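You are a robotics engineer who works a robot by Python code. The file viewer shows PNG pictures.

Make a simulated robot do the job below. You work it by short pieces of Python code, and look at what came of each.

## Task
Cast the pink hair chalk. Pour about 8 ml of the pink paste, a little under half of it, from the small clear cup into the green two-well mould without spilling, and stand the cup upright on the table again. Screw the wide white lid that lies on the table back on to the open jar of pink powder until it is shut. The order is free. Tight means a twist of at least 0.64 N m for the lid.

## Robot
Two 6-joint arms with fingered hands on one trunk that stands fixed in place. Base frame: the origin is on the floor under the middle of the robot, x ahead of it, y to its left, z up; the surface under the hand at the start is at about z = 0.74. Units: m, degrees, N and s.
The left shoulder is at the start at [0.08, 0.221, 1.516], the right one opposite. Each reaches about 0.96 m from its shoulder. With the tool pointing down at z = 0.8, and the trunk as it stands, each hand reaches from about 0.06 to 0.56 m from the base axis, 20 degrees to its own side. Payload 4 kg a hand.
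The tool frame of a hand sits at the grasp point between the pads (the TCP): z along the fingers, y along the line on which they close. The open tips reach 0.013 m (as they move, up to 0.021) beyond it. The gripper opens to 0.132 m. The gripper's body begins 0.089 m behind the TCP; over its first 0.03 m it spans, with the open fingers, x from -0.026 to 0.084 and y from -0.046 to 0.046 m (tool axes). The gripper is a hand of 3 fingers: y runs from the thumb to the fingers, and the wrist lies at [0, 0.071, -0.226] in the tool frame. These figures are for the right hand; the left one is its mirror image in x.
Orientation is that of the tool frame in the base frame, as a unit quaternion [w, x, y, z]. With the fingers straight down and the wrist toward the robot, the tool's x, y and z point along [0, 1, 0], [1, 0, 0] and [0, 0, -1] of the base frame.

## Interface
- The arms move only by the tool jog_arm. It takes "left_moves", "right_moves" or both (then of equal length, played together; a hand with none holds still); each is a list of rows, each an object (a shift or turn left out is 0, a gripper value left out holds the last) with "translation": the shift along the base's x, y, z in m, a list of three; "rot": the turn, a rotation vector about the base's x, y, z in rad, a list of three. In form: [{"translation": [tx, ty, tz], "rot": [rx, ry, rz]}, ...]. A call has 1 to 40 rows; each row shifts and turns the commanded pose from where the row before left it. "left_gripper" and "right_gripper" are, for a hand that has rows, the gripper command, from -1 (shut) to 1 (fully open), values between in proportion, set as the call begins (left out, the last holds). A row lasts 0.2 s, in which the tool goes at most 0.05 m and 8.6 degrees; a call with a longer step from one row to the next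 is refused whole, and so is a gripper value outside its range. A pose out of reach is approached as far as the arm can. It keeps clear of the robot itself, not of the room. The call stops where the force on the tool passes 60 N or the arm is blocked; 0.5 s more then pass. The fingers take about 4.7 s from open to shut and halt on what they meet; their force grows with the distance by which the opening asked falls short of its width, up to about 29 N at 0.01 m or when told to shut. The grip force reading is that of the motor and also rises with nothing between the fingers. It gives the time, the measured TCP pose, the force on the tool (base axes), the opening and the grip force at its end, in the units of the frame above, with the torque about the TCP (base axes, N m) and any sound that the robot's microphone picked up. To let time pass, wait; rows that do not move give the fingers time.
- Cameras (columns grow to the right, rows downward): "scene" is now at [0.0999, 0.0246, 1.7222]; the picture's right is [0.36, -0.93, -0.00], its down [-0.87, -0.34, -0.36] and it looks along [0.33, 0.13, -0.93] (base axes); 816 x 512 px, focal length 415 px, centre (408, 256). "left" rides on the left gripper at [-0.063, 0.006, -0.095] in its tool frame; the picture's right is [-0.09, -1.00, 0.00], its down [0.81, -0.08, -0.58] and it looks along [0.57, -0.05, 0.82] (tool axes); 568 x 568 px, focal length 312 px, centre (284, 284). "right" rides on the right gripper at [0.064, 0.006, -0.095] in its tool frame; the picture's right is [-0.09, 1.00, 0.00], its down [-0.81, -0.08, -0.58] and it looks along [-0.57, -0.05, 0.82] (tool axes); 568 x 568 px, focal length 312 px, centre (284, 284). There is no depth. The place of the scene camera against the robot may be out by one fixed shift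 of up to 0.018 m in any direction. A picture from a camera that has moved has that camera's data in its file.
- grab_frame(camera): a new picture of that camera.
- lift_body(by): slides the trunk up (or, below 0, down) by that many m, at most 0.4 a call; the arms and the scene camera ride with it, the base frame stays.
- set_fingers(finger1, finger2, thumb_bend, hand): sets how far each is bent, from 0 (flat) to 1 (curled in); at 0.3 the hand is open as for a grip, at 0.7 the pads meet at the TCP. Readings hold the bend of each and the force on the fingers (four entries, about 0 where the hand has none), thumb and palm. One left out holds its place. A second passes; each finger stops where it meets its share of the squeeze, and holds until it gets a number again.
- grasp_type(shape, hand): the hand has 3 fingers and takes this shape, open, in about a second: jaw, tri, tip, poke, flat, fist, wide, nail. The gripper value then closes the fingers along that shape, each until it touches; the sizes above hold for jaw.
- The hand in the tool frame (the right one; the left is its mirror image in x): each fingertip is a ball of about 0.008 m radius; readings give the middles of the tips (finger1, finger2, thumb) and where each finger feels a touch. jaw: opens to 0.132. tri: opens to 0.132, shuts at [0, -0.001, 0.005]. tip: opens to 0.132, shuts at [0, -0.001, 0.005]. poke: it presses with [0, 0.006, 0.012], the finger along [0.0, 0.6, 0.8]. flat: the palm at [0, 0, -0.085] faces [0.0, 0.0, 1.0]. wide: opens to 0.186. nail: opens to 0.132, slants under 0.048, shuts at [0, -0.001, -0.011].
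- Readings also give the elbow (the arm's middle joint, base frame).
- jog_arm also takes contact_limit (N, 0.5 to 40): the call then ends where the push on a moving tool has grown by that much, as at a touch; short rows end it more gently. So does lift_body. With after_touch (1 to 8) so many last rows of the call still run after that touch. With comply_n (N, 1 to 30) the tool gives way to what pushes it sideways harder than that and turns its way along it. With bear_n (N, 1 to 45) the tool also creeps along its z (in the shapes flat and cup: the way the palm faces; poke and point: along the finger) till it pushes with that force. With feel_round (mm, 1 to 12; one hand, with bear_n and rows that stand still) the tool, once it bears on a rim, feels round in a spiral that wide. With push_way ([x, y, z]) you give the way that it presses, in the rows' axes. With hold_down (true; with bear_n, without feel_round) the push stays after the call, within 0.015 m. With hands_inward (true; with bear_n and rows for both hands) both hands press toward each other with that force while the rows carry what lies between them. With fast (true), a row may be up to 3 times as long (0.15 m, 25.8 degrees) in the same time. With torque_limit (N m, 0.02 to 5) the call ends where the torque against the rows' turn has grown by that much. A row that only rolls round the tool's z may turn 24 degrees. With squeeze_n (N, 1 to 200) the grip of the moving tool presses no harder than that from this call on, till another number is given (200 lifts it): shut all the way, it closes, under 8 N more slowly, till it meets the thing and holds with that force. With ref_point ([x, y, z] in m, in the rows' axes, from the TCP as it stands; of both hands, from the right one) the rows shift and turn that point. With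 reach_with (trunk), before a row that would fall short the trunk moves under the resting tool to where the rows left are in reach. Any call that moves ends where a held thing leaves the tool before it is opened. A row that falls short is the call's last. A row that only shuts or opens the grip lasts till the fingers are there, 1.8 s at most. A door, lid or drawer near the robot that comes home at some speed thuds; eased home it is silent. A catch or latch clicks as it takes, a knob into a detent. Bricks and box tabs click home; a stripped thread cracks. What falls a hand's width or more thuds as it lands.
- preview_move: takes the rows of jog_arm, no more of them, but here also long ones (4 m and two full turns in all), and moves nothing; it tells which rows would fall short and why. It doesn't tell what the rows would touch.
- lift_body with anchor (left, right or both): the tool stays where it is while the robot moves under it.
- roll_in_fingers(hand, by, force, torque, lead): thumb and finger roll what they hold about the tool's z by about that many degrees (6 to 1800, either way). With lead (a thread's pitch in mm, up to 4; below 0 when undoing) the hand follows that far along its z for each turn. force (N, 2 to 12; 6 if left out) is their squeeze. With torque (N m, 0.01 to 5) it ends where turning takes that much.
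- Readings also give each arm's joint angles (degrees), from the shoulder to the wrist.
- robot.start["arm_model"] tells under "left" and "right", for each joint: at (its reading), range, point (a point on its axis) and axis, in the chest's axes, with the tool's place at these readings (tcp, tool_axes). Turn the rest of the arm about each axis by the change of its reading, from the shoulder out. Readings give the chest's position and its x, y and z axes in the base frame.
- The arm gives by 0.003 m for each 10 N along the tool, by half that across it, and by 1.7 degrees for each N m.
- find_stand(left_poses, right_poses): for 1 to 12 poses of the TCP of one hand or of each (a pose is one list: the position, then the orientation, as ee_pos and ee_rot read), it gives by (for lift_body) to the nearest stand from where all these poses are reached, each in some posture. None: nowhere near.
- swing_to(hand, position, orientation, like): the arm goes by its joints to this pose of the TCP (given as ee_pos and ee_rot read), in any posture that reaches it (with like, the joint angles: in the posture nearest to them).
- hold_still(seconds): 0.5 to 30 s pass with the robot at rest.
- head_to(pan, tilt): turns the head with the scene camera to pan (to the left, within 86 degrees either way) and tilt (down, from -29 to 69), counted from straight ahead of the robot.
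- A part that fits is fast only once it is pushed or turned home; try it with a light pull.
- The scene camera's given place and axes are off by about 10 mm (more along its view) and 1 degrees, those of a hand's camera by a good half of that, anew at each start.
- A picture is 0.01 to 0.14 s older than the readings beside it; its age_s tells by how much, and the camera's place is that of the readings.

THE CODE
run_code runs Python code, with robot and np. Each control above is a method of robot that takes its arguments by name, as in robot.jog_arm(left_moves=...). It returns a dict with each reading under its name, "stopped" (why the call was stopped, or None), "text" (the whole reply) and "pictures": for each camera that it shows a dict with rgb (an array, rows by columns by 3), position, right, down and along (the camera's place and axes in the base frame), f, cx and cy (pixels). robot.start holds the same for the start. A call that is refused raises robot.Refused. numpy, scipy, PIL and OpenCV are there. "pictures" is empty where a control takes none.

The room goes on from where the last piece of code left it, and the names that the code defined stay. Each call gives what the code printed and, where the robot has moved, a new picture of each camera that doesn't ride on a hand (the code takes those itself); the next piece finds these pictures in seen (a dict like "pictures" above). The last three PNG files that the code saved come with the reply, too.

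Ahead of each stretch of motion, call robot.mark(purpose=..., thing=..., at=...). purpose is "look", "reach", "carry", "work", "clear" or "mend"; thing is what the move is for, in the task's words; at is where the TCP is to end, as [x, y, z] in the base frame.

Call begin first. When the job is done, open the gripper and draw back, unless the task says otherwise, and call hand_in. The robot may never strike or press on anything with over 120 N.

Request:
begin()

```text
The code runs in /workdir/runs/start0.
t: 0.0
left_ee_pos: [0.7298, 0.2211, 0.9859]
left_ee_rot: [0.174, 0.685, 0.686, 0.175]
left_ft_force: [0.6, 0.1, 0.4]
left_torque: [-0.01, -0.04, 0.01]
left_grip_width: 0.1316
left_grasp_force: 0.0
left_shape: jaw
left_bend: [0.3, 0.3, 0.3]
left_finger forces: [0.0, 0.0, 0.0, 0.1, 0.0, 0.1]
left_fingertips: [[-0.0115, 0.0744, 0.005], [0.0126, 0.0738, 0.0051], [0.0, -0.0744, 0.0041]]
left_joint angles: [0.0, 36.7, 0.0, 56.7, 0.0, -104.6, 0.1]
left_elbow: [0.3338, 0.2174, 1.2379]
right_ee_pos: [0.6453, -0.2144, 0.9558]
right_ee_rot: [0.0, 0.707, 0.707, 0.0]
right_ft_force: [-0.5, -0.9, -0.6]
right_torque: [0.01, -0.01, 0.02]
right_grip_width: 0.1318
right_grasp_force: 0.0
right_shape: jaw
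right_bend: [0.3, 0.3, 0.3]
right_finger forces: [0.0, 0.0, 0.0, 0.0, 0.0, 0.0]
right_fingertips: [[0.0117, 0.0743, 0.004], [-0.0126, 0.0743, 0.0052], [0.0008, -0.0749, 0.0039]]
right_joint angles: [-0.6, 49.7, 0.0, 26.4, 0.4, -116.0, 0.6]
right_elbow: [0.3929, -0.22, 1.3024]
trunk travel left (down, up): [-0.769, 0.071]
chest position: [0.0054, -0.0008, 1.516]
chest axes: [[1.0, 0.0, -0.0038], [0.0, 1.0, 0.0], [0.0038, 0.0, 1.0]]
head pan, tilt: [21.2, 68.8]
at 0 s; pictures: scene
```

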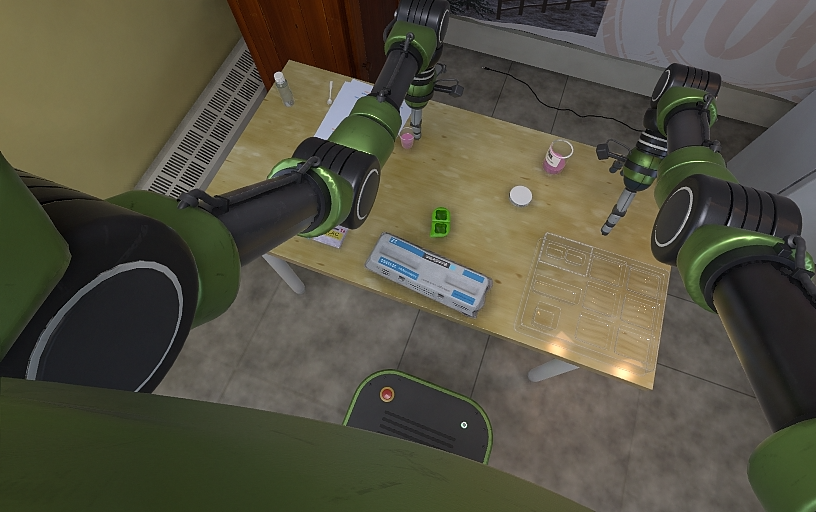

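```python
import numpy as np, json
from PIL import Image
print(robot.start.keys())
print(json.dumps({k:v for k,v in robot.start.items() if k not in('pictures','text')},default=str)[:5000])
def save(p,name,crop=None,scale=1):
    im=Image.fromarray(np.asarray(p['rgb']).astype(np.uint8))
    if crop: im=im.crop(crop)
    if scale!=1: im=im.resize((int(im.width*scale),int(im.height*scale)),Image.BICUBIC)
    im.save(name)
def G(c):
    r=robot.grab_frame(camera=c); return r['pictures'][c]
S0=G('scene');L0=G('left');R0=G('right')
for p in (S0,L0,R0): print({k:v for k,v in p.items() if k!='rgb'})
save(S0,'s.png',(370,100,610,260),5)
save(L0,'l.png',None,1.6);save(R0,'r.png',None,1.6)
```

```text
dict_keys(['stopped', 'text', 't', 'left_ee_pos', 'left_ee_rot', 'left_ft_force', 'left_torque', 'left_grip_width', 'left_grasp_force', 'left_shape', 'left_bend', 'left_finger forces', 'left_fingertips', 'left_joint angles', 'left_elbow', 'right_ee_pos', 'right_ee_rot', 'right_ft_force', 'right_torque', 'right_grip_width', 'right_grasp_force', 'right_shape', 'right_bend', 'right_finger forces', 'right_fingertips', 'right_joint angles', 'right_elbow', 'trunk travel left (down, up)', 'chest position', 'chest axes', 'head pan, tilt', 'pictures', 'arm_model'])
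{"stopped": null, "t": 0.0, "left_ee_pos": [0.7298, 0.2211, 0.9859], "left_ee_rot": [0.174, 0.685, 0.686, 0.175], "left_ft_force": [0.6, 0.1, 0.4], "left_torque": [-0.01, -0.04, 0.01], "left_grip_width": 0.1316, "left_grasp_force": 0.0, "left_shape": "jaw", "left_bend": [0.3, 0.3, 0.3], "left_finger forces": [0.0, 0.0, 0.0, 0.1, 0.0, 0.1], "left_fingertips": [[-0.0115, 0.0744, 0.005], [0.0126, 0.0738, 0.0051], [0.0, -0.0744, 0.0041]], "left_joint angles": [0.0, 36.7, 0.0, 56.7, 0.0, -104.6, 0.1], "left_elbow": [0.3338, 0.2174, 1.2379], "right_ee_pos": [0.6453, -0.2144, 0.9558], "right_ee_rot": [0.0, 0.707, 0.707, 0.0], "right_ft_force": [-0.5, -0.9, -0.6], "right_torque": [0.01, -0.01, 0.02], "right_grip_width": 0.1318, "right_grasp_force": 0.0, "right_shape": "jaw", "right_bend": [0.3, 0.3, 0.3], "right_finger forces": [0.0, 0.0, 0.0, 0.0, 0.0, 0.0], "right_fingertips": [[0.0117, 0.0743, 0.004], [-0.0126, 0.0743, 0.0052], [0.0008, -0.0749, 0.0039]], "right_joint angles": [-0.6, 49.7, 0.0, 26.4, 0.4, -116.0, 0.6], "right_elbow": [0.3929, -0.22, 1.3024], "trunk travel left (down, up)": [-0.769, 0.071], "chest position": [0.0054, -0.0008, 1.516], "chest axes": [[1.0, 0.0, -0.0038], [0.0, 1.0, 0.0], [0.0038, 0.0, 1.0]], "head pan, tilt": [21.2, 68.8], "arm_model": {"left": {"at": [0.01, 36.66, 0.0, 56.71, 0.02, -104.57, 0.1], "range": [[-107.0, 107.0], [-66.0, 124.0], [0.0, 0.0], [2.0, 147.0], [-164.0, 164.0], [-115.0, 115.0], [-172.0, 172.0]], "point": [[0.0738, 0.2208, 0.104], [0.0742, 0.2208, 0.0004], [0.1417, 0.2208, -0.0896], [0.3296, 0.2208, -0.2767], [0.4412, 0.2208, -0.3078], [0.6733, 0.2209, -0.2932], [0.66, 0.2209, -0.3619]], "axis": [[-0.0038, 0.0, 1.0], [0.0001, -1.0, 0.0], [0.0, 0.0, 0.0], [0.0001, -1.0, 0.0], [-0.998, -0.0001, -0.0626], [0.0001, -1.0, 0.0003],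 [0.1904, 0.0003, 0.9817]], "slides": [false, false, false, false, false, false, false], "tcp": [0.721, 0.221, -0.5248], "tool_axes": [[-0.0018, 1.0, 0.0], [0.8744, 0.0016, 0.4852], [0.4852, 0.0009, -0.8744]]}, "right": {"at": [-0.59, 49.72, 0.0, 26.42, 0.42, -116.0, 0.63], "range": [[-107.0, 107.0], [-66.0, 124.0], [0.0, 0.0], [2.0, 147.0], [-164.0, 164.0], [-115.0, 115.0], [-172.0, 172.0]], "point": [[0.0738, -0.2209, 0.104], [0.0742, -0.2209, 0.0004], [0.1603, -0.22, -0.072], [0.3856, -0.2177, -0.2119], [0.483, -0.2167, -0.2746], [0.709, -0.2144, -0.3294], [0.6644, -0.2144, -0.3833]], "axis": [[0.0038, 0.0, -1.0], [0.0102, -0.9999, 0.0], [0.0, 0.0, 0.0], [0.0102, -0.9999, 0.0], [0.9717, 0.01, -0.2359], [0.0085, -0.9999, -0.0071], [-0.6381, 0.0, -0.77]], "slides": [false, false, false, false, false, false, false], "tcp": [0.6397, -0.2144, -0.5555], "tool_axes": [[-0.0001, 1.0, 0.0001], [1.0, 0.0001, 0.0061], [0.0061, 0.0001, -1.0]]}}}
{'position': array([0.0999, 0.0246, 1.7222]), 'right': array([ 0.3619, -0.9322, -0.0014]), 'down': array([-0.8702, -0.3374, -0.359 ]), 'along': array([ 0.3342,  0.1311, -0.9333]), 'f': 414.8, 'cx': 408.0, 'cy': 256.0, 'age_s': 0.054}
{'position': array([0.688 , 0.1581, 1.0698]), 'right': array([-0.874 , -0.097 , -0.4761]), 'down': array([-0.3447,  0.8143,  0.467 ]), 'along': array([ 0.3424,  0.5723, -0.7452]), 'f': 312.3, 'cx': 284.0, 'cy': 284.0, 'age_s': 0.049}
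{'position': array([ 0.6534, -0.1492,  1.0501]), 'right': array([ 0.9957, -0.0926, -0.0018]), 'down': array([-0.0748, -0.815 ,  0.5747]), 'along': array([-0.0547, -0.5721, -0.8183]), 'f': 312.3, 'cx': 284.0, 'cy': 284.0, 'age_s': 0.053}
at 0 s; pictures: s.png, l.png, r.png
```

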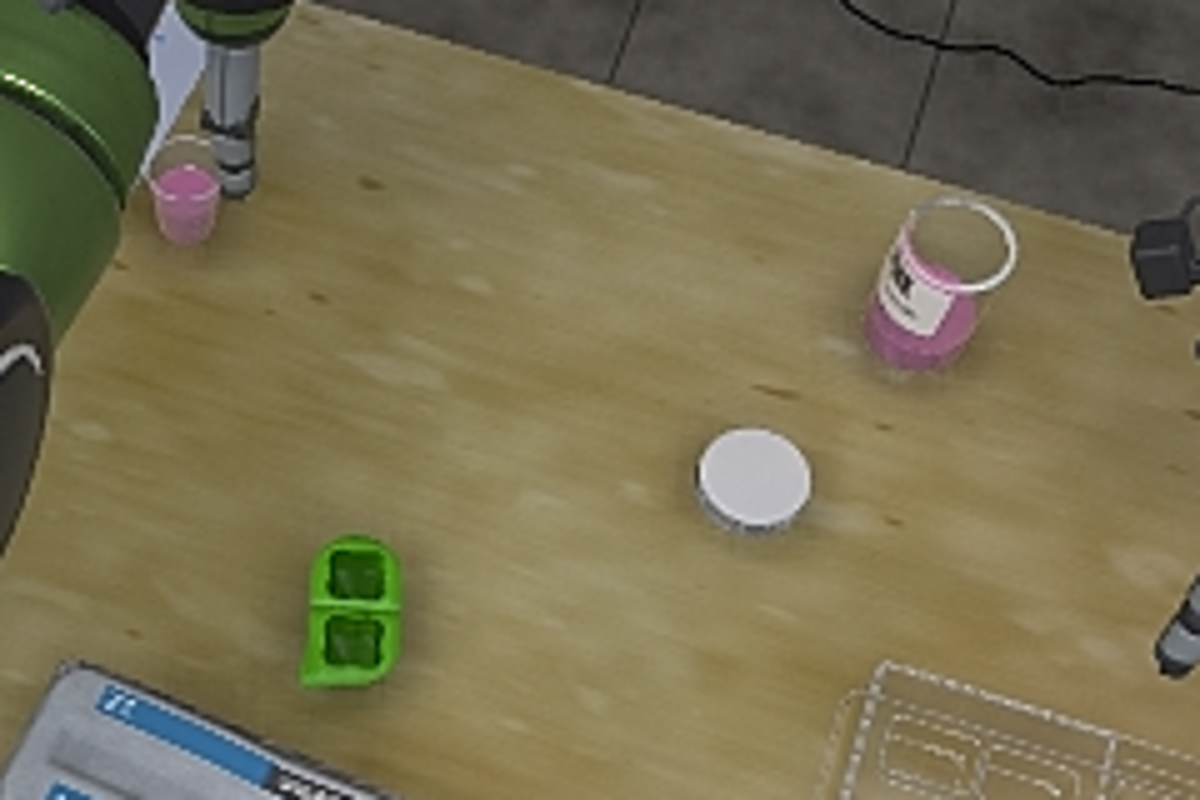

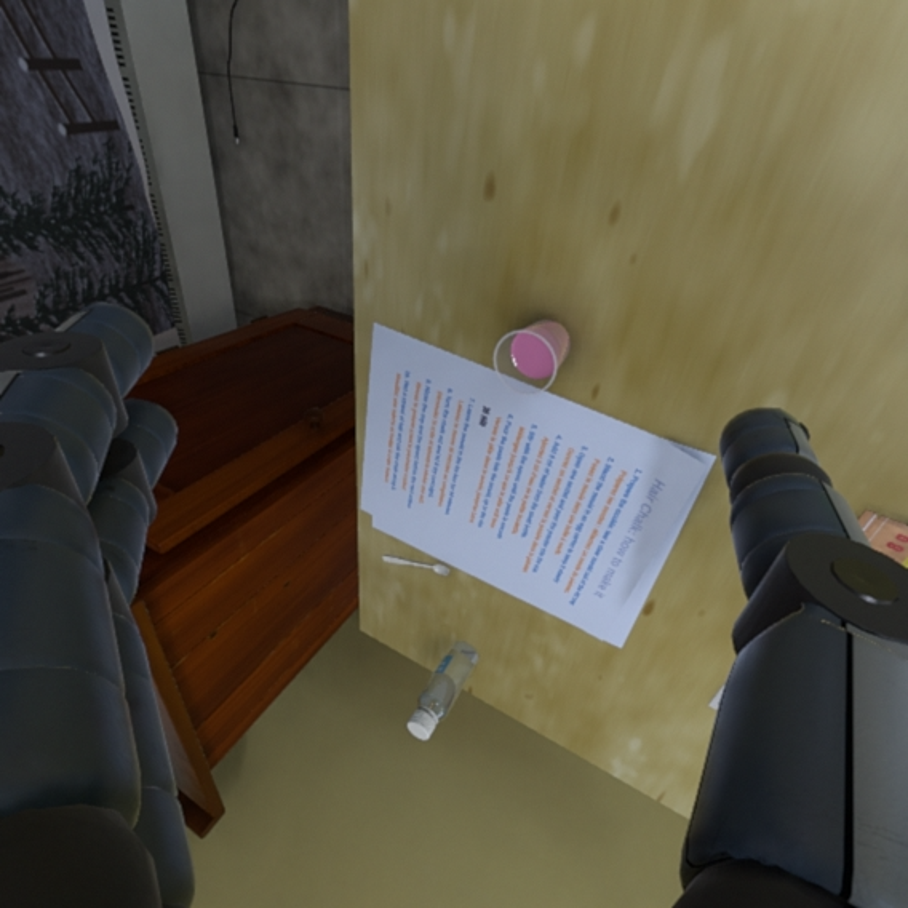

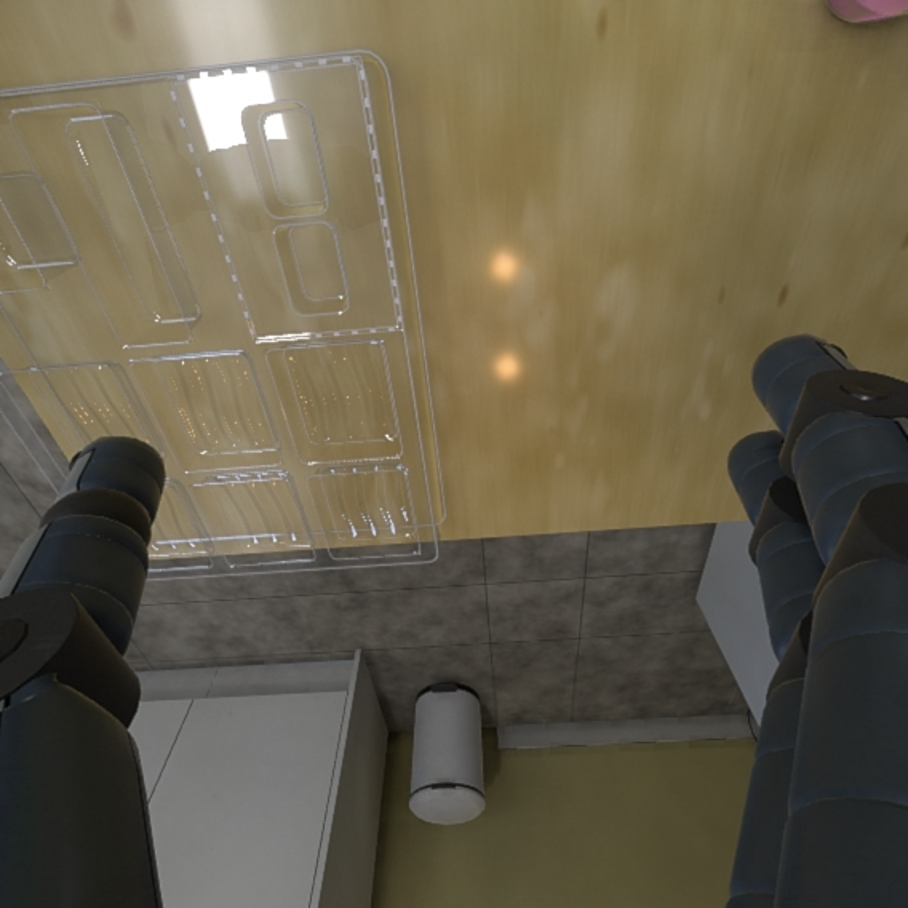

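```python
def ray(p,u,v):
    d=np.array(p['along'])+np.array(p['right'])*(u-p['cx'])/p['f']+np.array(p['down'])*(v-p['cy'])/p['f']
    return np.array(p['position']),d/np.linalg.norm(d)
def onz(p,u,v,z):
    o,d=ray(p,u,v); return o+d*(z-o[2])/d[2]
def proj(p,X):
    d=np.array(X)-np.array(p['position']); w=d@np.array(p['along'])
    return np.stack([p['cx']+p['f']*(d@np.array(p['right']))/w,p['cy']+p['f']*(d@np.array(p['down']))/w],-1)
def tri(obs):
    A=np.zeros((3,3));b=np.zeros(3)
    for p,u,v in obs:
        o,d=ray(p,u,v);M=np.eye(3)-np.outer(d,d);A+=M;b+=M@o
    X=np.linalg.solve(A,b)
    return X,[np.round(proj(p,X)-[u,v],1) for p,u,v in obs]
np.set_printoptions(precision=4,suppress=True)
def sc(x,y): return 370+x/5,100+y/5
print('cup base',onz(S0,*sc(186,222),.74), onz(L0,549/1.6,341/1.6,.74))
print('cup rim',tri([(S0,*sc(187,168)),(L0,525/1.6,362/1.6)]))
print('paste',tri([(S0,*sc(187,191)),(L0,533/1.6,355/1.6)]))
print('knot',tri([(S0,*sc(371,183)),(L0,490/1.6,185/1.6)]))
print('knot',tri([(S0,*sc(318,297)),(L0,614/1.6,213/1.6)]))
print('mould',onz(S0,*sc(357,573),.76),onz(S0,*sc(353,641),.76))
print('lid',onz(S0,*sc(755,478),.755),onz(S0,*sc(699,478),.755),onz(S0,*sc(811,478),.755))
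print('jar',onz(S0,*sc(915,325),.74),[onz(S0,*sc(961,245),z) for z in (.8,.82,.84)])
save(L0,'l.png',(220,180,460,420),4)
save(S0,'s.png',(490,125,600,225),9)
save(S0,'s2.png',(400,185,490,260),10)
```

```text
cup base [0.7662 0.2872 0.74  ] [0.7774 0.2874 0.74  ]
cup rim (array([0.7823, 0.2938, 0.7675]), [array([-0.3, -0.5]), array([ 0.9, -1.1])])
paste (array([0.7837, 0.2953, 0.7461]), [array([-0.6, -0.8]), array([ 1.6, -2. ])])
knot (array([0.849 , 0.2025, 0.7133]), [array([0.2, 0. ]), array([0. , 0.7])])
knot (array([0.7597, 0.2042, 0.7196]), [array([-0., -0.]), array([ 0. , -0.1])])
mould [0.5825 0.1208 0.76  ] [0.5453 0.1097 0.76  ]
lid [ 0.7139 -0.0563  0.755 ] [ 0.7032 -0.0287  0.755 ] [ 0.7246 -0.0839  0.755 ]
jar [ 0.8484 -0.1141  0.74  ] [array([ 0.8598, -0.1162,  0.8   ]), array([ 0.8434, -0.1131,  0.82  ]), array([ 0.8269, -0.1101,  0.84  ])]
at 0 s; pictures: l.png, s.png, s2.png
```

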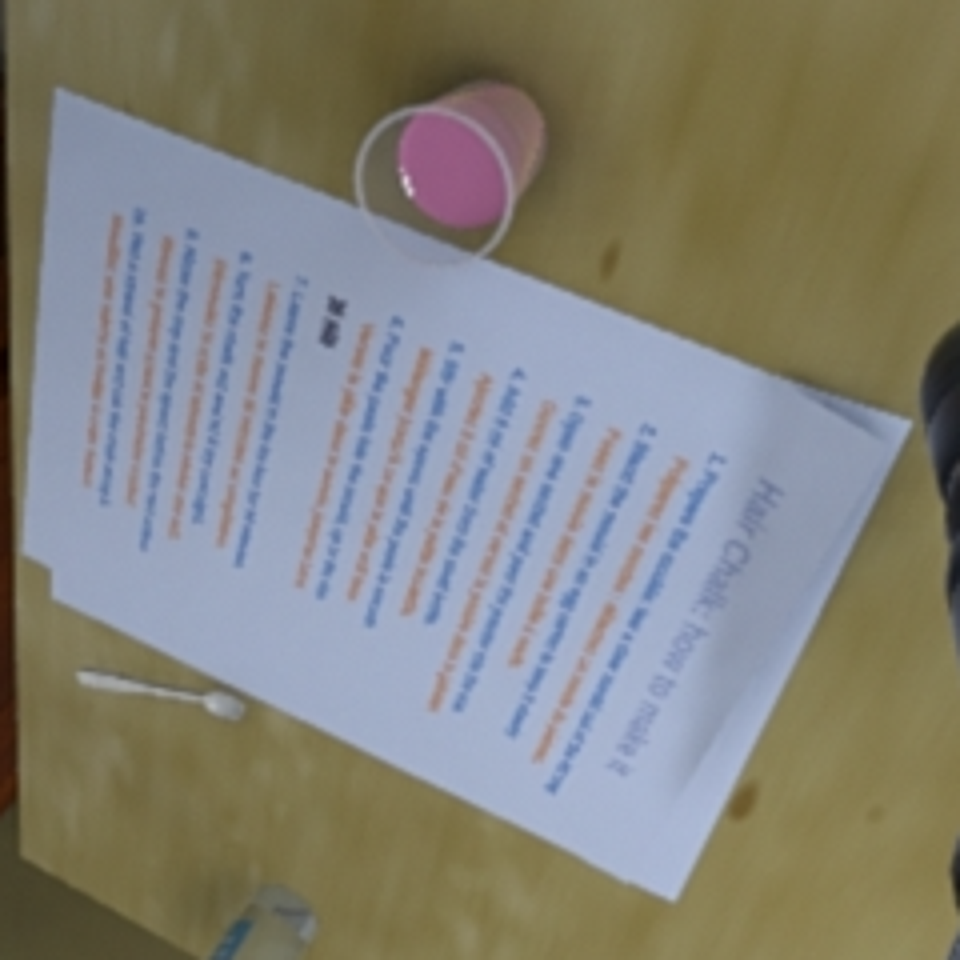

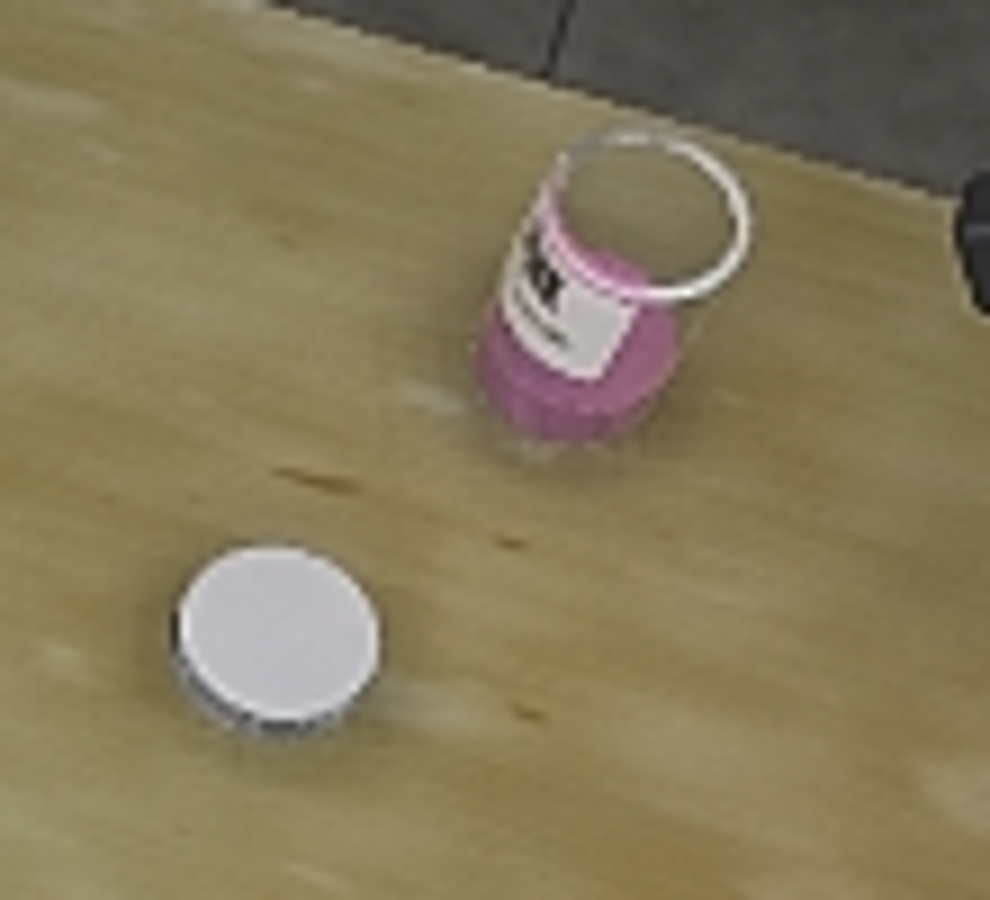

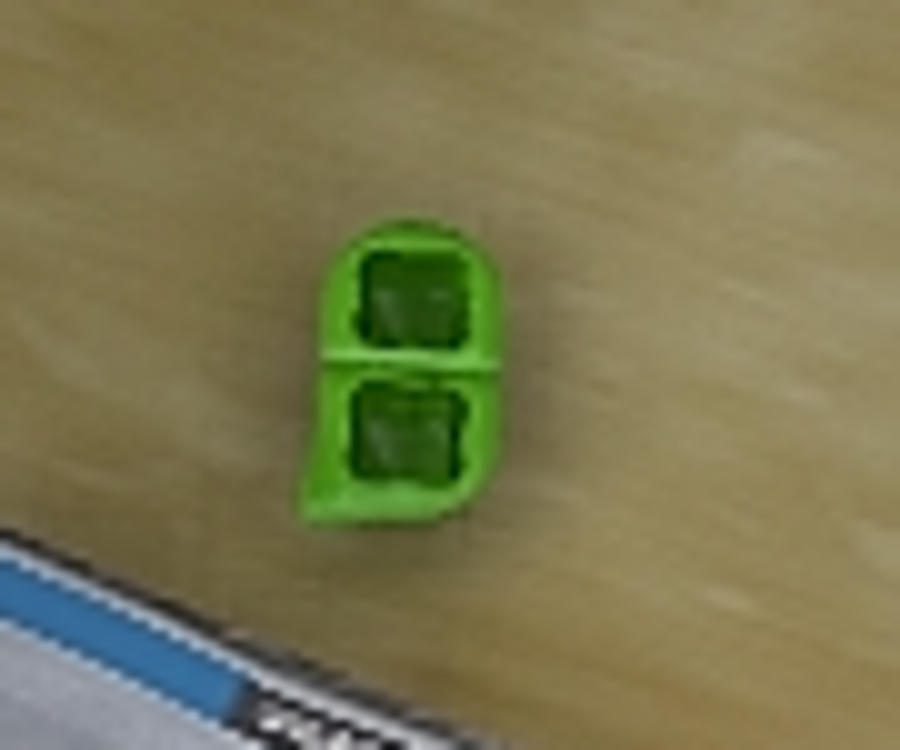

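```python
from scipy.spatial.transform import Rotation as Rot, Slerp
from scipy.optimize import least_squares
AM=robot.start['arm_model']
CH0=np.array(robot.start['chest position']);CA=np.array(robot.start['chest axes']).T
def rv(ax,deg): return Rot.from_rotvec(np.array(ax,float)*np.radians(deg)).as_matrix()
def rod(a,t):
    K=np.array([[0,-a[2],a[1]],[a[2],0,-a[0]],[-a[1],a[0],0]]);return np.eye(3)+np.sin(t)*K+(1-np.cos(t))*K@K
def fk(h,q,cz):
    m=AM[h];R=np.eye(3);t=np.zeros(3);pts=[]
    for i in range(7):
        p=np.array(m['point'][i]);pts.append(R@p+t)
        if i==2: continue
        a=np.array(m['axis'][i]);a/=np.linalg.norm(a)
        Ri=rod(a,np.radians(q[i]-m['at'][i]))
        t=t+R@(p-Ri@p);R=R@Ri
    c=np.array([CH0[0],CH0[1],cz])
    return c+CA@(R@np.array(m['tcp'])+t),CA@R@np.array(m['tool_axes']).T,[c+CA@p for p in pts]
IDX=[0,1,3,4,5,6]
def ik(h,P,R,cz,q0):
    rg=np.array(AM[h]['range'])[IDX]
    def full(x):
        q=np.zeros(7);q[IDX]=x;return q
    def f(x):
        p,r,_=fk(h,full(x),cz);return np.r_[p-P,0.2*Rot.from_matrix(r@R.T).as_rotvec()]
    x0=np.clip(np.array(q0,float)[IDX],rg[:,0]+.01,rg[:,1]-.01)
    s=least_squares(f,x0,bounds=(rg[:,0],rg[:,1]),max_nfev=60)
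    return full(s.x),np.linalg.norm(s.fun)
def ikall(h,P,R,cz):
    out=[]
    for q5 in(-100,0,100):
      for q6 in(-60,60):
        for q7 in (-100,100):
          q,e=ik(h,P,R,cz,[0,45,0,60,q5,q6,q7])
          if e<1e-3 and not any(np.abs(q-o).max()<2 for o in out): out.append(q)
    return out
def Rside(yaw,pitch,h='left'):
    z=np.array([np.cos(np.radians(yaw))*np.cos(np.radians(pitch)),np.sin(np.radians(yaw))*np.cos(np.radians(pitch)),-np.sin(np.radians(pitch))])
    y=np.array([-np.sin(np.radians(yaw)),np.cos(np.radians(yaw)),0])*(1 if h=='left' else -1)
    return np.stack([np.cross(y,z),y,z],1)
def Rdown(yaw): # yaw of tool y
    y=np.array([np.cos(np.radians(yaw)),np.sin(np.radians(yaw)),0]);z=np.array([0,0,-1.])
    return np.stack([np.cross(y,z),y,z],1)
def q2R(q): return Rot.from_quat([q[1],q[2],q[3],q[0]]).as_matrix()
def R2q(R): x=Rot.from_matrix(R).as_quat();return [x[3],x[0],x[1],x[2]]
print(fk('left',robot.start['left_joint angles'],1.516)[0],fk('right',robot.start['right_joint angles'],1.516)[0])
for n,(u,v,z) in dict(tNR=(652,389,.74),tFL=(290,61,.74),tNL=(265,250,.74),e1=(385,233,.81),e2=(489,279,.81),e3=(475,309,.81),e4=(367,262,.81),tray1=(546,232,.76),tray2=(517,330,.74),tray3=(668,265,.76)).items(): print(n,onz(S0,u,v,z))
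import time;t0=time.time()
for cz in(1.35,1.25):
  for yaw in(-30,0,30):
    for q in ikall('left',np.array([.777,.29,.765]),Rside(yaw,20),cz): print('cup',cz,yaw,q.round(),fk('left',q,cz)[2][3])
print(time.time()-t0)
```

```text
[0.7246 0.2202 0.9888] [ 0.6427 -0.2151  0.9578]
tNR [ 0.3508 -0.4673  0.74  ]
tFL [0.923  0.7379 0.74  ]
tNL [0.335  0.5089 0.74  ]
e1 [0.4618 0.2259 0.81  ]
e2 [ 0.4411 -0.042   0.81  ]
e3 [ 0.3621 -0.0337  0.81  ]
e4 [0.3778 0.2369 0.81  ]
tray1 [ 0.6321 -0.1435  0.76  ]
tray2 [ 0.3697 -0.1467  0.74  ]
tray3 [ 0.6537 -0.4458  0.76  ]
cup 1.35 0 [ 16.  33.   0.  25.  94. -55. -16.] [0.3062 0.2856 1.0562]
cup 1.35 0 [ 16.  33.   0.  25. -86.  55. 164.] [0.3064 0.2857 1.0564]
cup 1.35 30 [  3.  24.   0.  41. -57.  17. 155.] [0.2653 0.2298 1.0223]
cup 1.35 30 [  3.  24.   0.  41. 123. -17. -25.] [0.2652 0.2298 1.0223]
cup 1.25 0 [  16.   21.    0.   64. -104.   58. -164.] [0.2416 0.267  0.9131]
cup 1.25 0 [ 16.  21.   0.  64.  76. -58.  16.] [0.2415 0.2669 0.9131]
cup 1.25 30 [   3.   16.    0.   71. -130.   19. -129.] [0.2193 0.2274 0.9002]
cup 1.25 30 [  3.  16.   0.  71.  50. -19.  51.] [0.2193 0.2273 0.9002]
1.4299302101135254
at 0 s; pictures: none, as the robot has not moved
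```

```python
def show(tag,h,P,R,cz,q0):
    q,e=ik(h,np.array(P),R,cz,q0);pts=fk(h,q,cz)[2]
    print(tag,cz,q.round(),round(e,4),'el',pts[3].round(2),'fa',pts[4].round(2),'wr',pts[5].round(2));return q
for cz in (1.26,1.29):
    q=show('cup','left',[.777,.29,.765],Rside(16,25),cz,[10,30,0,40,90,-40,0])
    q=show('precup','left',[.69,.265,.81],Rside(16,25),cz,q)
    for t in(30,50,75): q=show('pour%d'%t,'left',[.53,.105,.80],Rside(16,25+t),cz,q)
    for psi in (110,125,140): q=show('lid%d'%psi,'left',[.715,-.056,.755],Rdown(psi),cz,q)
    for yaw in (-10,0,15,25):
        q=show('jar%d'%yaw,'right',[.845,-.113,.772],Rside(yaw,15,'right'),cz,[0,30,0,40,90,-40,0])
        q=show('  jarnear%d'%yaw,'right',[.66,-.03,.772],Rside(yaw,15,'right'),cz,q)
    for P in ([.66,-.03,.82],[.63,-.01,.82]):
        q=[-20,50,0,40,20,-60,140];ok=[]
        for psi in range(160,-20,-10):
            q,e=ik('left',np.array(P),Rdown(psi),cz,q)
            if e<5e-4: ok.append((psi,int(q[3]),int(q[5]),int(q[6])))
        print(P,ok)
```

```text
cup 1.26 [ 10.  17.   0.  70.  63. -39.  37.] 0.0 el [0.23 0.24 0.91] fa [0.33 0.26 0.87] wr [0.56 0.3  0.86]
precup 1.26 [  8.   3.   0.  97.  51. -45.  53.] 0.0 el [0.13 0.23 0.89] fa [0.25 0.24 0.87] wr [0.47 0.28 0.91]
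pour30 1.26 [-15.  -8.   0. 121.  21. -66. 108.] 0.0 el [0.07 0.22 0.88] fa [0.18 0.19 0.89] wr [0.39 0.14 0.98]
pour50 1.26 [-10.   4.   0. 115.  30. -87. 117.] 0.0 el [0.14 0.21 0.89] fa [0.25 0.19 0.91] wr [0.45 0.16 1.02]
pour75 1.26 [  -4.   17.    0.   98.   42. -103.  128.] 0.0 el [0.22 0.21 0.91] fa [0.34 0.2  0.92] wr [0.55 0.18 1.02]
lid110 1.26 [-19.  49.   0.  37.  34. -63. 119.] 0.0 el [0.37 0.12 1.04] fa [0.47 0.09 1.  ] wr [0.69 0.01 0.98]
lid125 1.26 [-20.  45.   0.  44.  26. -58. 137.] 0.0 el [0.35 0.12 1.02] fa [0.46 0.08 0.98] wr [0.67 0.   0.98]
lid140 1.26 [-22.  43.   0.  49.  15. -54. 157.] 0.0 el [0.34 0.12 1.01] fa [0.44 0.08 0.98] wr [ 0.66 -0.01  0.98]
jar-10 1.26 [ -8.  31.   0.  44.  97. -23.  -2.] 0.0 el [ 0.3  -0.19  0.96] fa [ 0.4  -0.18  0.89] wr [ 0.62 -0.14  0.83]
  jarnear-10 1.26 [-24.   2.   0.  85.  38. -11.  61.] 0.0 el [ 0.12 -0.2   0.89] fa [ 0.22 -0.16  0.84] wr [ 0.43 -0.06  0.83]
jar0 1.26 [ -4.  32.   0.  42.  93. -36.  -2.] 0.0 el [ 0.31 -0.21  0.96] fa [ 0.4 -0.2  0.9] wr [ 0.63 -0.18  0.83]
  jarnear0 1.26 [-18.   1.   0.  86.  68. -24.  29.] 0.0 el [ 0.12 -0.21  0.89] fa [ 0.22 -0.17  0.84] wr [ 0.44 -0.1   0.83]
jar15 1.26 [  2.  41.   0.  25.  92. -56. -11.] 0.0 el [ 0.36 -0.23  1.  ] fa [ 0.44 -0.23  0.92] wr [ 0.65 -0.24  0.83]
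  jarnear15 1.26 [-10.   3.   0.  84.  77. -46.  16.] 0.0 el [ 0.13 -0.21  0.89] fa [ 0.24 -0.19  0.84] wr [ 0.47 -0.15  0.83]
jar25 1.26 [  4.  49.   0.  12.  89. -65. -17.] 0.0127 el [ 0.39 -0.24  1.04] fa [ 0.46 -0.25  0.95] wr [ 0.67 -0.26  0.84]
  jarnear25 1.26 [ -0.  41.   0.   2. 102. -83. -43.] 0.0869 el [ 0.35 -0.22  1.  ] fa [ 0.4  -0.22  0.9 ] wr [ 0.56 -0.22  0.73]
[0.66, -0.03, 0.82] [(140, 78, -72, 161), (130, 77, -74, 150), (120, 74, -77, 140), (110, 72, -81, 130), (100, 69, -86, 121), (90, 65, -90, 112), (80, 61, -95, 103), (70, 56, -100, 94), (60, 51, -104, 85), (50, 45, -108, 76), (40, 39, -112, 66), (30, 32, -114, 55), (20, 22, -114, 44)]
[0.63, -0.01, 0.82] [(150, 88, -74, 171), (140, 87, -75, 161), (130, 86, -78, 151), (120, 84, -81, 141), (110, 82, -85, 132), (100, 79, -90, 123), (90, 76, -94, 114), (80, 72, -99, 106), (70, 68, -105, 97), (60, 64, -110, 89), (50, 60, -114, 80)]
cup 1.29 [ 10.  19.   0.  63.  69. -37.  29.] 0.0 el [0.23 0.25 0.95] fa [0.33 0.26 0.89] wr [0.56 0.3  0.86]
precup 1.29 [  8.   3.   0.  92.  55. -42.  47.] 0.0 el [0.13 0.23 0.92] fa [0.24 0.24 0.89] wr [0.47 0.28 0.91]
pour30 1.29 [-15.  -9.   0. 117.  22. -62. 106.] 0.0 el [0.06 0.22 0.91] fa [0.17 0.19 0.91] wr [0.39 0.14 0.98]
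pour50 1.29 [-10.   2.   0. 111.  30. -83. 115.] 0.0 el [0.13 0.21 0.92] fa [0.24 0.19 0.93] wr [0.45 0.16 1.02]
pour75 1.29 [  -4.   15.    0.   95.   41. -100.  125.] 0.0 el [0.22 0.21 0.94] fa [0.33 0.2  0.94] wr [0.55 0.18 1.02]
lid110 1.29 [-19.  52.   0.  25.  37. -56. 114.] 0.0 el [0.38 0.12 1.09] fa [0.48 0.08 1.03] wr [0.69 0.01 0.98]
lid125 1.29 [-20.  47.   0.  36.  28. -52. 134.] 0.0 el [0.36 0.12 1.06] fa [0.46 0.08 1.01] wr [0.67 0.   0.98]
lid140 1.29 [-22.  44.   0.  41.  16. -48. 155.] 0.0 el [0.35 0.11 1.05] fa [0.45 0.07 1.  ] wr [ 0.66 -0.01  0.98]
jar-10 1.29 [ -8.  35.   0.  30. 117. -25. -24.] 0.0 el [ 0.33 -0.19  1.01] fa [ 0.41 -0.17  0.93] wr [ 0.62 -0.14  0.83]
  jarnear-10 1.29 [-24.   3.   0.  79.  64.  -7.  35.] 0.0 el [ 0.13 -0.2   0.92] fa [ 0.22 -0.16  0.86] wr [ 0.43 -0.06  0.83]
jar0 1.29 [ -4.  38.   0.  26. 106. -38. -19.] 0.0 el [ 0.34 -0.2   1.02] fa [ 0.42 -0.2   0.93] wr [ 0.63 -0.18  0.83]
  jarnear0 1.29 [-18.   2.   0.  80.  80. -22.  16.] 0.0 el [ 0.13 -0.21  0.92] fa [ 0.22 -0.17  0.86] wr [ 0.44 -0.1   0.83]
jar15 1.29 [  1.  46.   0.  12.  97. -54. -21.] 0.0112 el [ 0.37 -0.23  1.06] fa [ 0.45 -0.23  0.97] wr [ 0.64 -0.23  0.84]
  jarnear15 1.29 [ -6.  36.   0.   2. 119. -73. -53.] 0.0836 el [ 0.33 -0.2   1.01] fa [ 0.37 -0.19  0.9 ] wr [ 0.51 -0.18  0.72]
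jar25 1.29 [  3.  47.   0.  12.  89. -62. -18.] 0.0265 el [ 0.38 -0.24  1.06] fa [ 0.45 -0.24  0.97] wr [ 0.65 -0.25  0.85]
  jarnear25 1.29 [ -1.  39.   0.   2. 103. -79. -44.] 0.0716 el [ 0.35 -0.22  1.02] fa [ 0.39 -0.22  0.92] wr [ 0.54 -0.21  0.74]
[0.66, -0.03, 0.82] [(150, 75, -66, 171), (140, 75, -68, 160), (130, 73, -70, 149), (120, 71, -73, 138), (110, 68, -77, 128), (100, 65, -82, 119), (90, 61, -87, 109), (80, 57, -92, 100), (70, 52, -96, 91), (60, 46, -101, 82), (50, 39, -104, 72), (40, 32, -107, 62), (30, 19, -107, 50)]
[0.63, -0.01, 0.82] [(150, 84, -70, 171), (140, 84, -71, 160), (130, 82, -74, 149), (120, 81, -77, 139), (110, 78, -81, 129), (100, 75, -86, 120), (90, 72, -91, 111), (80, 69, -96, 103), (70, 65, -101, 94), (60, 60, -106, 85), (50, 56, -111, 76)]
at 0 s; pictures: none, as the robot has not moved
```

```python
ST=dict(robot.start)
def upd(r):
    for k,v in r.items():
        if k!='pictures': ST[k]=v
    return r
def pose(h): return np.array(ST[h+'_ee_pos']),q2R(ST[h+'_ee_rot'])
def ease(n):
    if n<=3: return np.arange(1,n+1)/n
    w=np.ones(n);k=min(2,n//2)
    for i in range(k): w[i]=w[-1-i]=(i+1)/(k+1)
    return np.cumsum(w)/w.sum()
def rows_from(P0,R0,poses):
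    rows=[]
    for P,R in poses:
        rows.append(dict(translation=[float(x) for x in P-P0],rot=[float(x) for x in Rot.from_matrix(R@R0.T).as_rotvec()]));P0,R0=P,R
    return rows
def path(h,P1,R1=None,n=None,via=(),v=.03,w=6.5,start=None,ret=False):
    P0,R0=start if start is not None else pose(h);P1=np.array(P1,float)
    if R1 is None:R1=R0
    cp=[P0]+[np.array(x,float) for x in via]+[P1]
    def bez(t):
        p=np.array(cp)
        while len(p)>1:p=p[:-1]*(1-t)+p[1:]*t
        return p[0]
    ts=np.linspace(0,1,201);pts=np.array([bez(t) for t in ts]);L=np.r_[0,np.cumsum(np.linalg.norm(np.diff(pts,axis=0),axis=1))]
    rvv=Rot.from_matrix(R1@R0.T).as_rotvec()
    if n is None:
        n=int(np.ceil(max(L[-1]/v,np.degrees(np.linalg.norm(rvv))/w,1)));n=n+2 if n>1 else n
    ps=[(bez(np.interp(s*L[-1],L,ts)) if L[-1]>1e-9 else P1,Rot.from_rotvec(rvv*s).as_matrix()@R0) for s in ease(n)]
    return ps if ret else rows_from(P0,R0,ps)
def rep(r,h=('left','right')):
    print('t',r.get('t'),'stopped',r.get('stopped'),'chest',r.get('chest position'))
    for x in ([h] if isinstance(h,str) else h):
        print(x,{k[len(x)+1:]:v for k,v in r.items() if k.startswith(x+'_')})
    ex={k:v for k,v in r.items() if k not in robot.start and not k.startswith(('left_','right_'))}
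    if ex: print(ex)
def jog(**k): return upd(robot.jog_arm(**k))
def gv(w): return float(w/0.132*2-1)
DZ=0.236
RC=Rside(16,25);CUP=np.array([.777,.288,.765])
PL=CUP-0.11*RC[:,2]
lm=path('left',PL+[0,0,DZ],RC);rm=path('right',np.array([.67,-.24,.86+DZ]),Rside(12,20,'right'))
n=max(len(lm),len(rm))
lm=path('left',PL+[0,0,DZ],RC,n=n);rm=path('right',np.array([.67,-.24,.86+DZ]),Rside(12,20,'right'),n=n)
print(n,PL);print(robot.preview_move(left_moves=lm,right_moves=rm)['text'])
```

```text
19 [0.6812 0.2605 0.8115]
right hand would fall short: row 2, 3, 4, 5, 6, 7, 8, 9, 10, 11, 12, 13, 14, 15, 16, 17, 18 (row 2: joint 5 at its end (1 is at the shoulder); short by 0.005 m and 3.0 degrees; another posture of the arm reaches the last pose; with reach_with the robot looks for a place from which the rows are in reach)
left fingertips at the last pose, as now bent (base frame): [[0.666, 0.334, 1.057], [0.657, 0.331, 1.035], [0.702, 0.189, 1.046]]
right fingertips at the last pose, as now bent (base frame): [[0.693, -0.31, 1.106], [0.685, -0.312, 1.084], [0.658, -0.166, 1.095]]
at 0 s; pictures: scene
```

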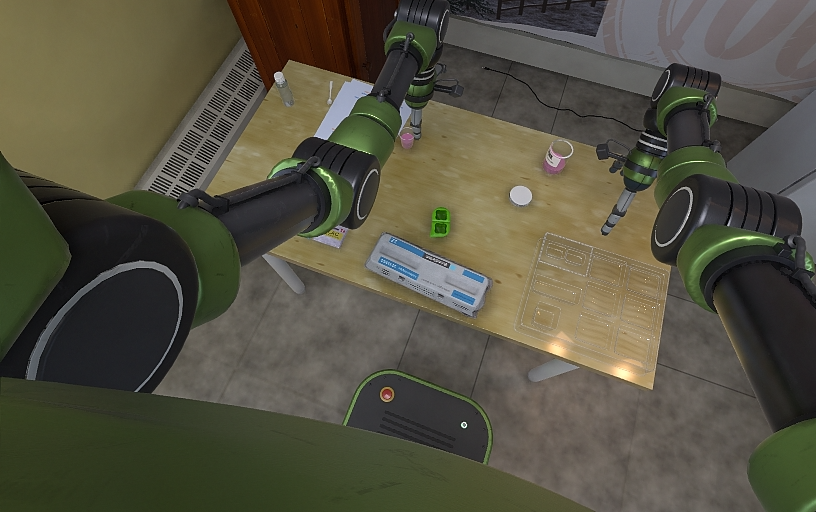

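```python
def jpath(h,P1,R1,qg=None,n=None,ret=False,v=.035,w=7.):
    cz=ST['chest position'][2];q0=np.array(ST[h+'_joint angles'],float)
    P0,R0=pose(h);p0,r0,_=fk(h,q0,cz)
    q1,e=ik(h,np.array(P1),R1,cz,q0 if qg is None else qg)
    p1,r1,_=fk(h,q1,cz)
    d0=Rot.from_matrix(R0@r0.T).as_rotvec();d1=Rot.from_matrix(R1@r1.T).as_rotvec()
    def at(s):
        p,r,_=fk(h,q0+(q1-q0)*s,cz)
        return p+(P0-p0)*(1-s)+(P1-p1)*s,Rot.from_rotvec(d0*(1-s)+d1*s).as_matrix()@Rot.from_matrix(r).as_matrix()
    for m in ([n] if n else range(4,41)):
        ps=[at(s) for s in ease(m)];rows=rows_from(P0,R0,ps)
        if max(np.linalg.norm(r['translation']) for r in rows)<v and max(np.degrees(np.linalg.norm(r['rot'])) for r in rows)<w: break
    print(h,'q1',q1.round(),round(e,4),len(rows))
    return ps if ret else rows
PR=np.array([.67,-.24,.86+DZ]);RR=Rside(12,20,'right')
rm=jpath('right',PR,RR,[0,10,0,80,70,-40,20]);lm=jpath('left',PL+[0,0,DZ],RC,[8,3,0,92,55,-42,47])
n=max(len(lm),len(rm))
rm=jpath('right',PR,RR,[0,10,0,80,70,-40,20],n);lm=path('left',PL+[0,0,DZ],RC,n=n)
print(np.cumsum([r['translation'] for r in rm],0)[::3]+pose('right')[0])
print(robot.preview_move(left_moves=lm,right_moves=rm)['text'])
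```

```text
right q1 [ 18.   6.   0.  95.  71. -76.  29.] 0.0 17
left q1 [  8.   1.   0.  95.  53. -42.  50.] 0.0 19
right q1 [ 18.   6.   0.  95.  71. -76.  29.] 0.0 19
[[ 0.648  -0.2132  0.9525]
 [ 0.6692 -0.2051  0.9357]
 [ 0.689  -0.2009  0.9375]
 [ 0.7008 -0.2035  0.9599]
 [ 0.701  -0.213   1.0001]
 [ 0.6873 -0.228   1.0542]
 [ 0.67   -0.24    1.096 ]]
every row is in reach
left fingertips at the last pose, as now bent (base frame): [[0.666, 0.334, 1.057], [0.657, 0.331, 1.035], [0.702, 0.189, 1.046]]
right fingertips at the last pose, as now bent (base frame): [[0.693, -0.311, 1.107], [0.685, -0.312, 1.085], [0.657, -0.166, 1.096]]
at 0 s; pictures: scene
```

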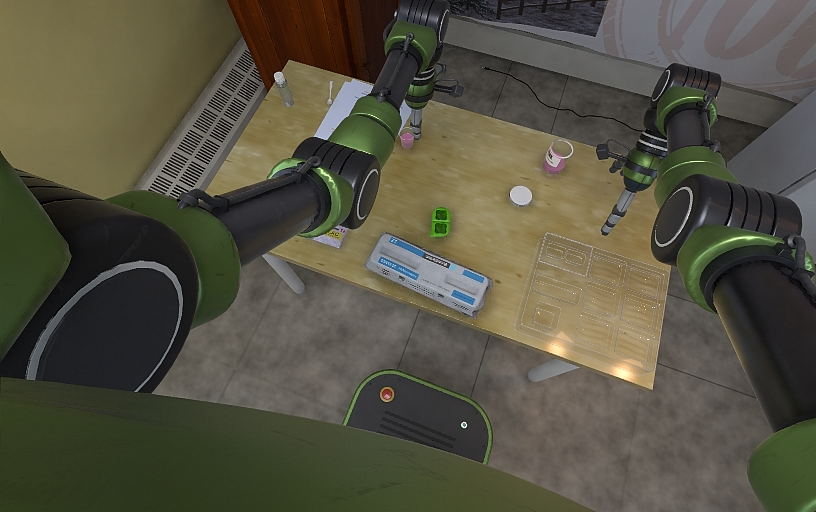

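```python
robot.mark(purpose='reach',thing='small clear cup',at=[float(x) for x in CUP])
r=jog(left_moves=lm,right_moves=rm,left_gripper=gv(.085));rep(r)
print(r['pictures'].keys())
S1=G('scene');L1=G('left');R1=G('right')
ST1=dict(ST)
save(L1,'l.png',None,1.6);save(R1,'r.png',None,1.6)
```

```text
t 5.2 stopped None chest [0.0034, 0.0001, 1.5162]
left {'ee_pos': [0.6793, 0.2609, 1.0485], 'ee_rot': [0.531, -0.118, 0.836, 0.077], 'ft_force': [-0.3, -0.7, 0.4], 'torque': [0.0, 0.0, -0.01], 'grip_width': 0.0848, 'grasp_force': 0.1, 'shape': 'jaw', 'bend': [0.45, 0.45, 0.44], 'finger forces': [0.1, 0.1, 0.0, 0.0, 0.0, 0.0], 'fingertips': [[-0.0123, 0.0498, 0.0047], [0.0121, 0.0501, 0.0051], [-0.0002, -0.052, 0.0034]], 'joint angles': [7.5, 0.1, 0.0, 96.8, 51.7, -42.3, 51.2], 'elbow': [0.1167, 0.2272, 1.1412]}
right {'ee_pos': [0.6686, -0.2393, 1.0978], 'ee_rot': [-0.059, 0.815, 0.086, 0.57], 'ft_force': [-0.3, -0.1, -0.2], 'torque': [-0.02, -0.01, -0.01], 'grip_width': 0.1318, 'grasp_force': 0.1, 'shape': 'jaw', 'bend': [0.3, 0.3, 0.3], 'finger forces': [0.0, 0.1, 0.0, 0.0, 0.1, 0.1], 'fingertips': [[0.0117, 0.0743, 0.004], [-0.0126, 0.0743, 0.0052], [0.0008, -0.0749, 0.0039]], 'joint angles': [18.5, 5.3, 0.0, 96.2, 70.9, -76.3, 29.2], 'elbow': [0.1492, -0.2431, 1.1457]}
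{"left joints allow a turn about the tool's z of": [280.0, -40.0], "right joints allow a turn about the tool's z of": [110.0, -220.0]}
dict_keys([])
at 5 s; pictures: scene, l.png, r.png
```

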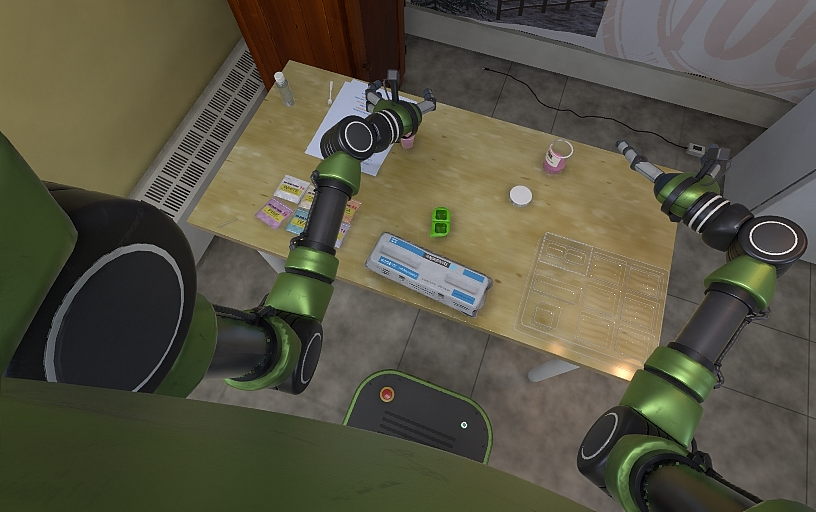

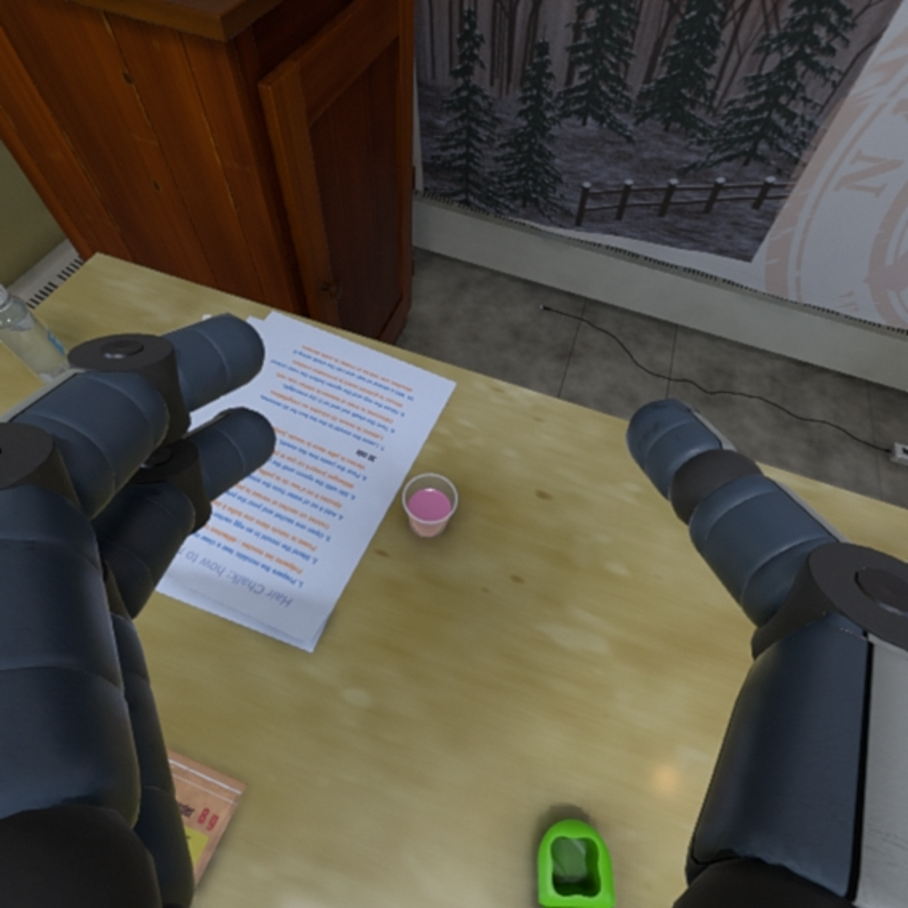

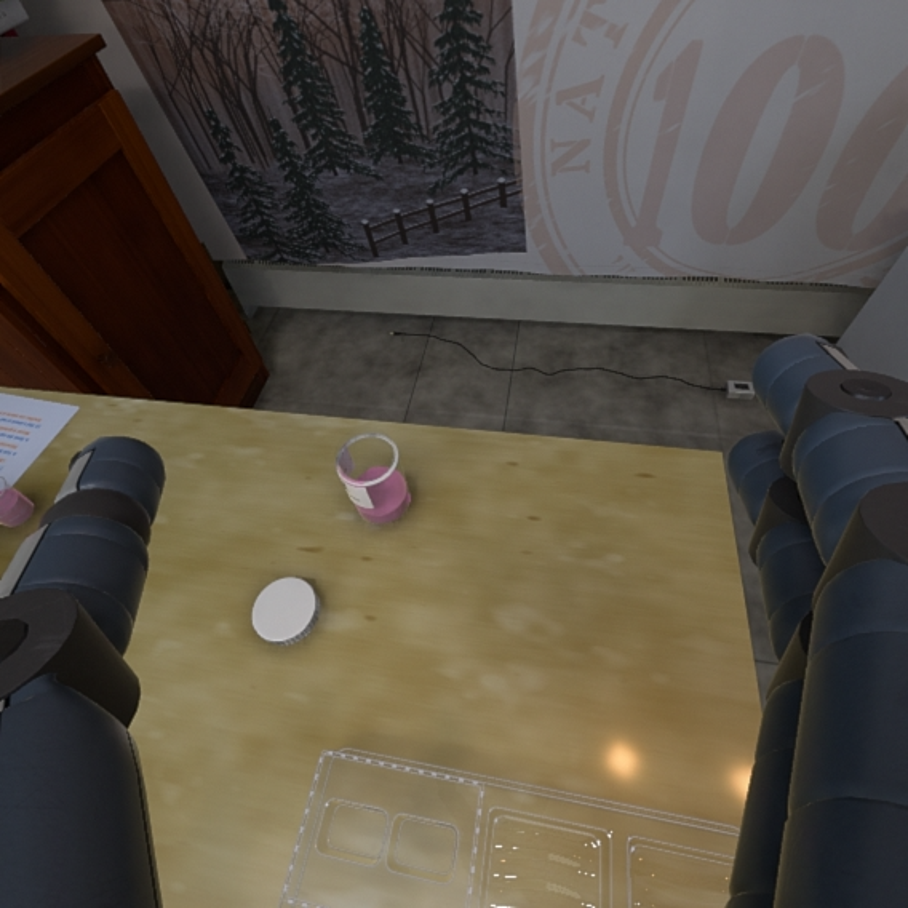

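```python
a=tri([(L1,456/1.6,382/1.6),(R1,79/1.6,407/1.6),(L0,374/1.6,323/1.6)]);print('paper corner',a)
print('cup rim',tri([(L1,430/1.6,498/1.6),(L0,525/1.6,362/1.6)]))
if a[0][2]<.755:
    r=upd(robot.lift_body(by=-DZ));rep(r)
    S2=G('scene');L2=G('left');R2=G('right');ST2=dict(ST)
    save(L2,'l.png',None,1.6);save(R2,'r.png',None,1.6)
```

```text
paper corner (array([0.916 , 0.3119, 0.7534]), [array([1.4, 2.4]), array([ 1. , -1.9]), array([0.9, 3.5])])
cup rim (array([0.7828, 0.2935, 0.7732]), [array([0. , 1.2]), array([-1.5,  0.3])])
t 8.5 stopped None chest [0.002, 0.0005, 1.2801]
left {'ee_pos': [0.6774, 0.2598, 0.8133], 'ee_rot': [0.531, -0.118, 0.836, 0.077], 'ft_force': [-0.1, -0.4, -0.1], 'torque': [0.0, 0.03, -0.01], 'grip_width': 0.0848, 'grasp_force': 0.1, 'shape': 'jaw', 'bend': [0.45, 0.45, 0.44], 'finger forces': [0.0, 0.0, 0.0, 0.0, 0.0, 0.0], 'fingertips': [[-0.0123, 0.0498, 0.0047], [0.0121, 0.0501, 0.0051], [-0.0002, -0.052, 0.0034]], 'joint angles': [7.5, 0.1, 0.0, 97.0, 51.5, -42.5, 51.4], 'elbow': [0.1196, 0.2237, 0.9071]}
right {'ee_pos': [0.6687, -0.2385, 0.8628], 'ee_rot': [-0.059, 0.815, 0.086, 0.569], 'ft_force': [0.0, -0.5, 0.1], 'torque': [0.0, -0.01, 0.0], 'grip_width': 0.1318, 'grasp_force': 0.0, 'shape': 'jaw', 'bend': [0.3, 0.3, 0.3], 'finger forces': [0.0, 0.0, 0.0, 0.0, 0.1, 0.0], 'fingertips': [[0.0117, 0.0743, 0.004], [-0.0126, 0.0743, 0.0052], [0.0008, -0.0749, 0.0039]], 'joint angles': [18.5, 5.4, 0.0, 96.1, 70.9, -76.3, 29.3], 'elbow': [0.1493, -0.2425, 0.91]}
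at 8 s; pictures: scene, l.png, r.png
```

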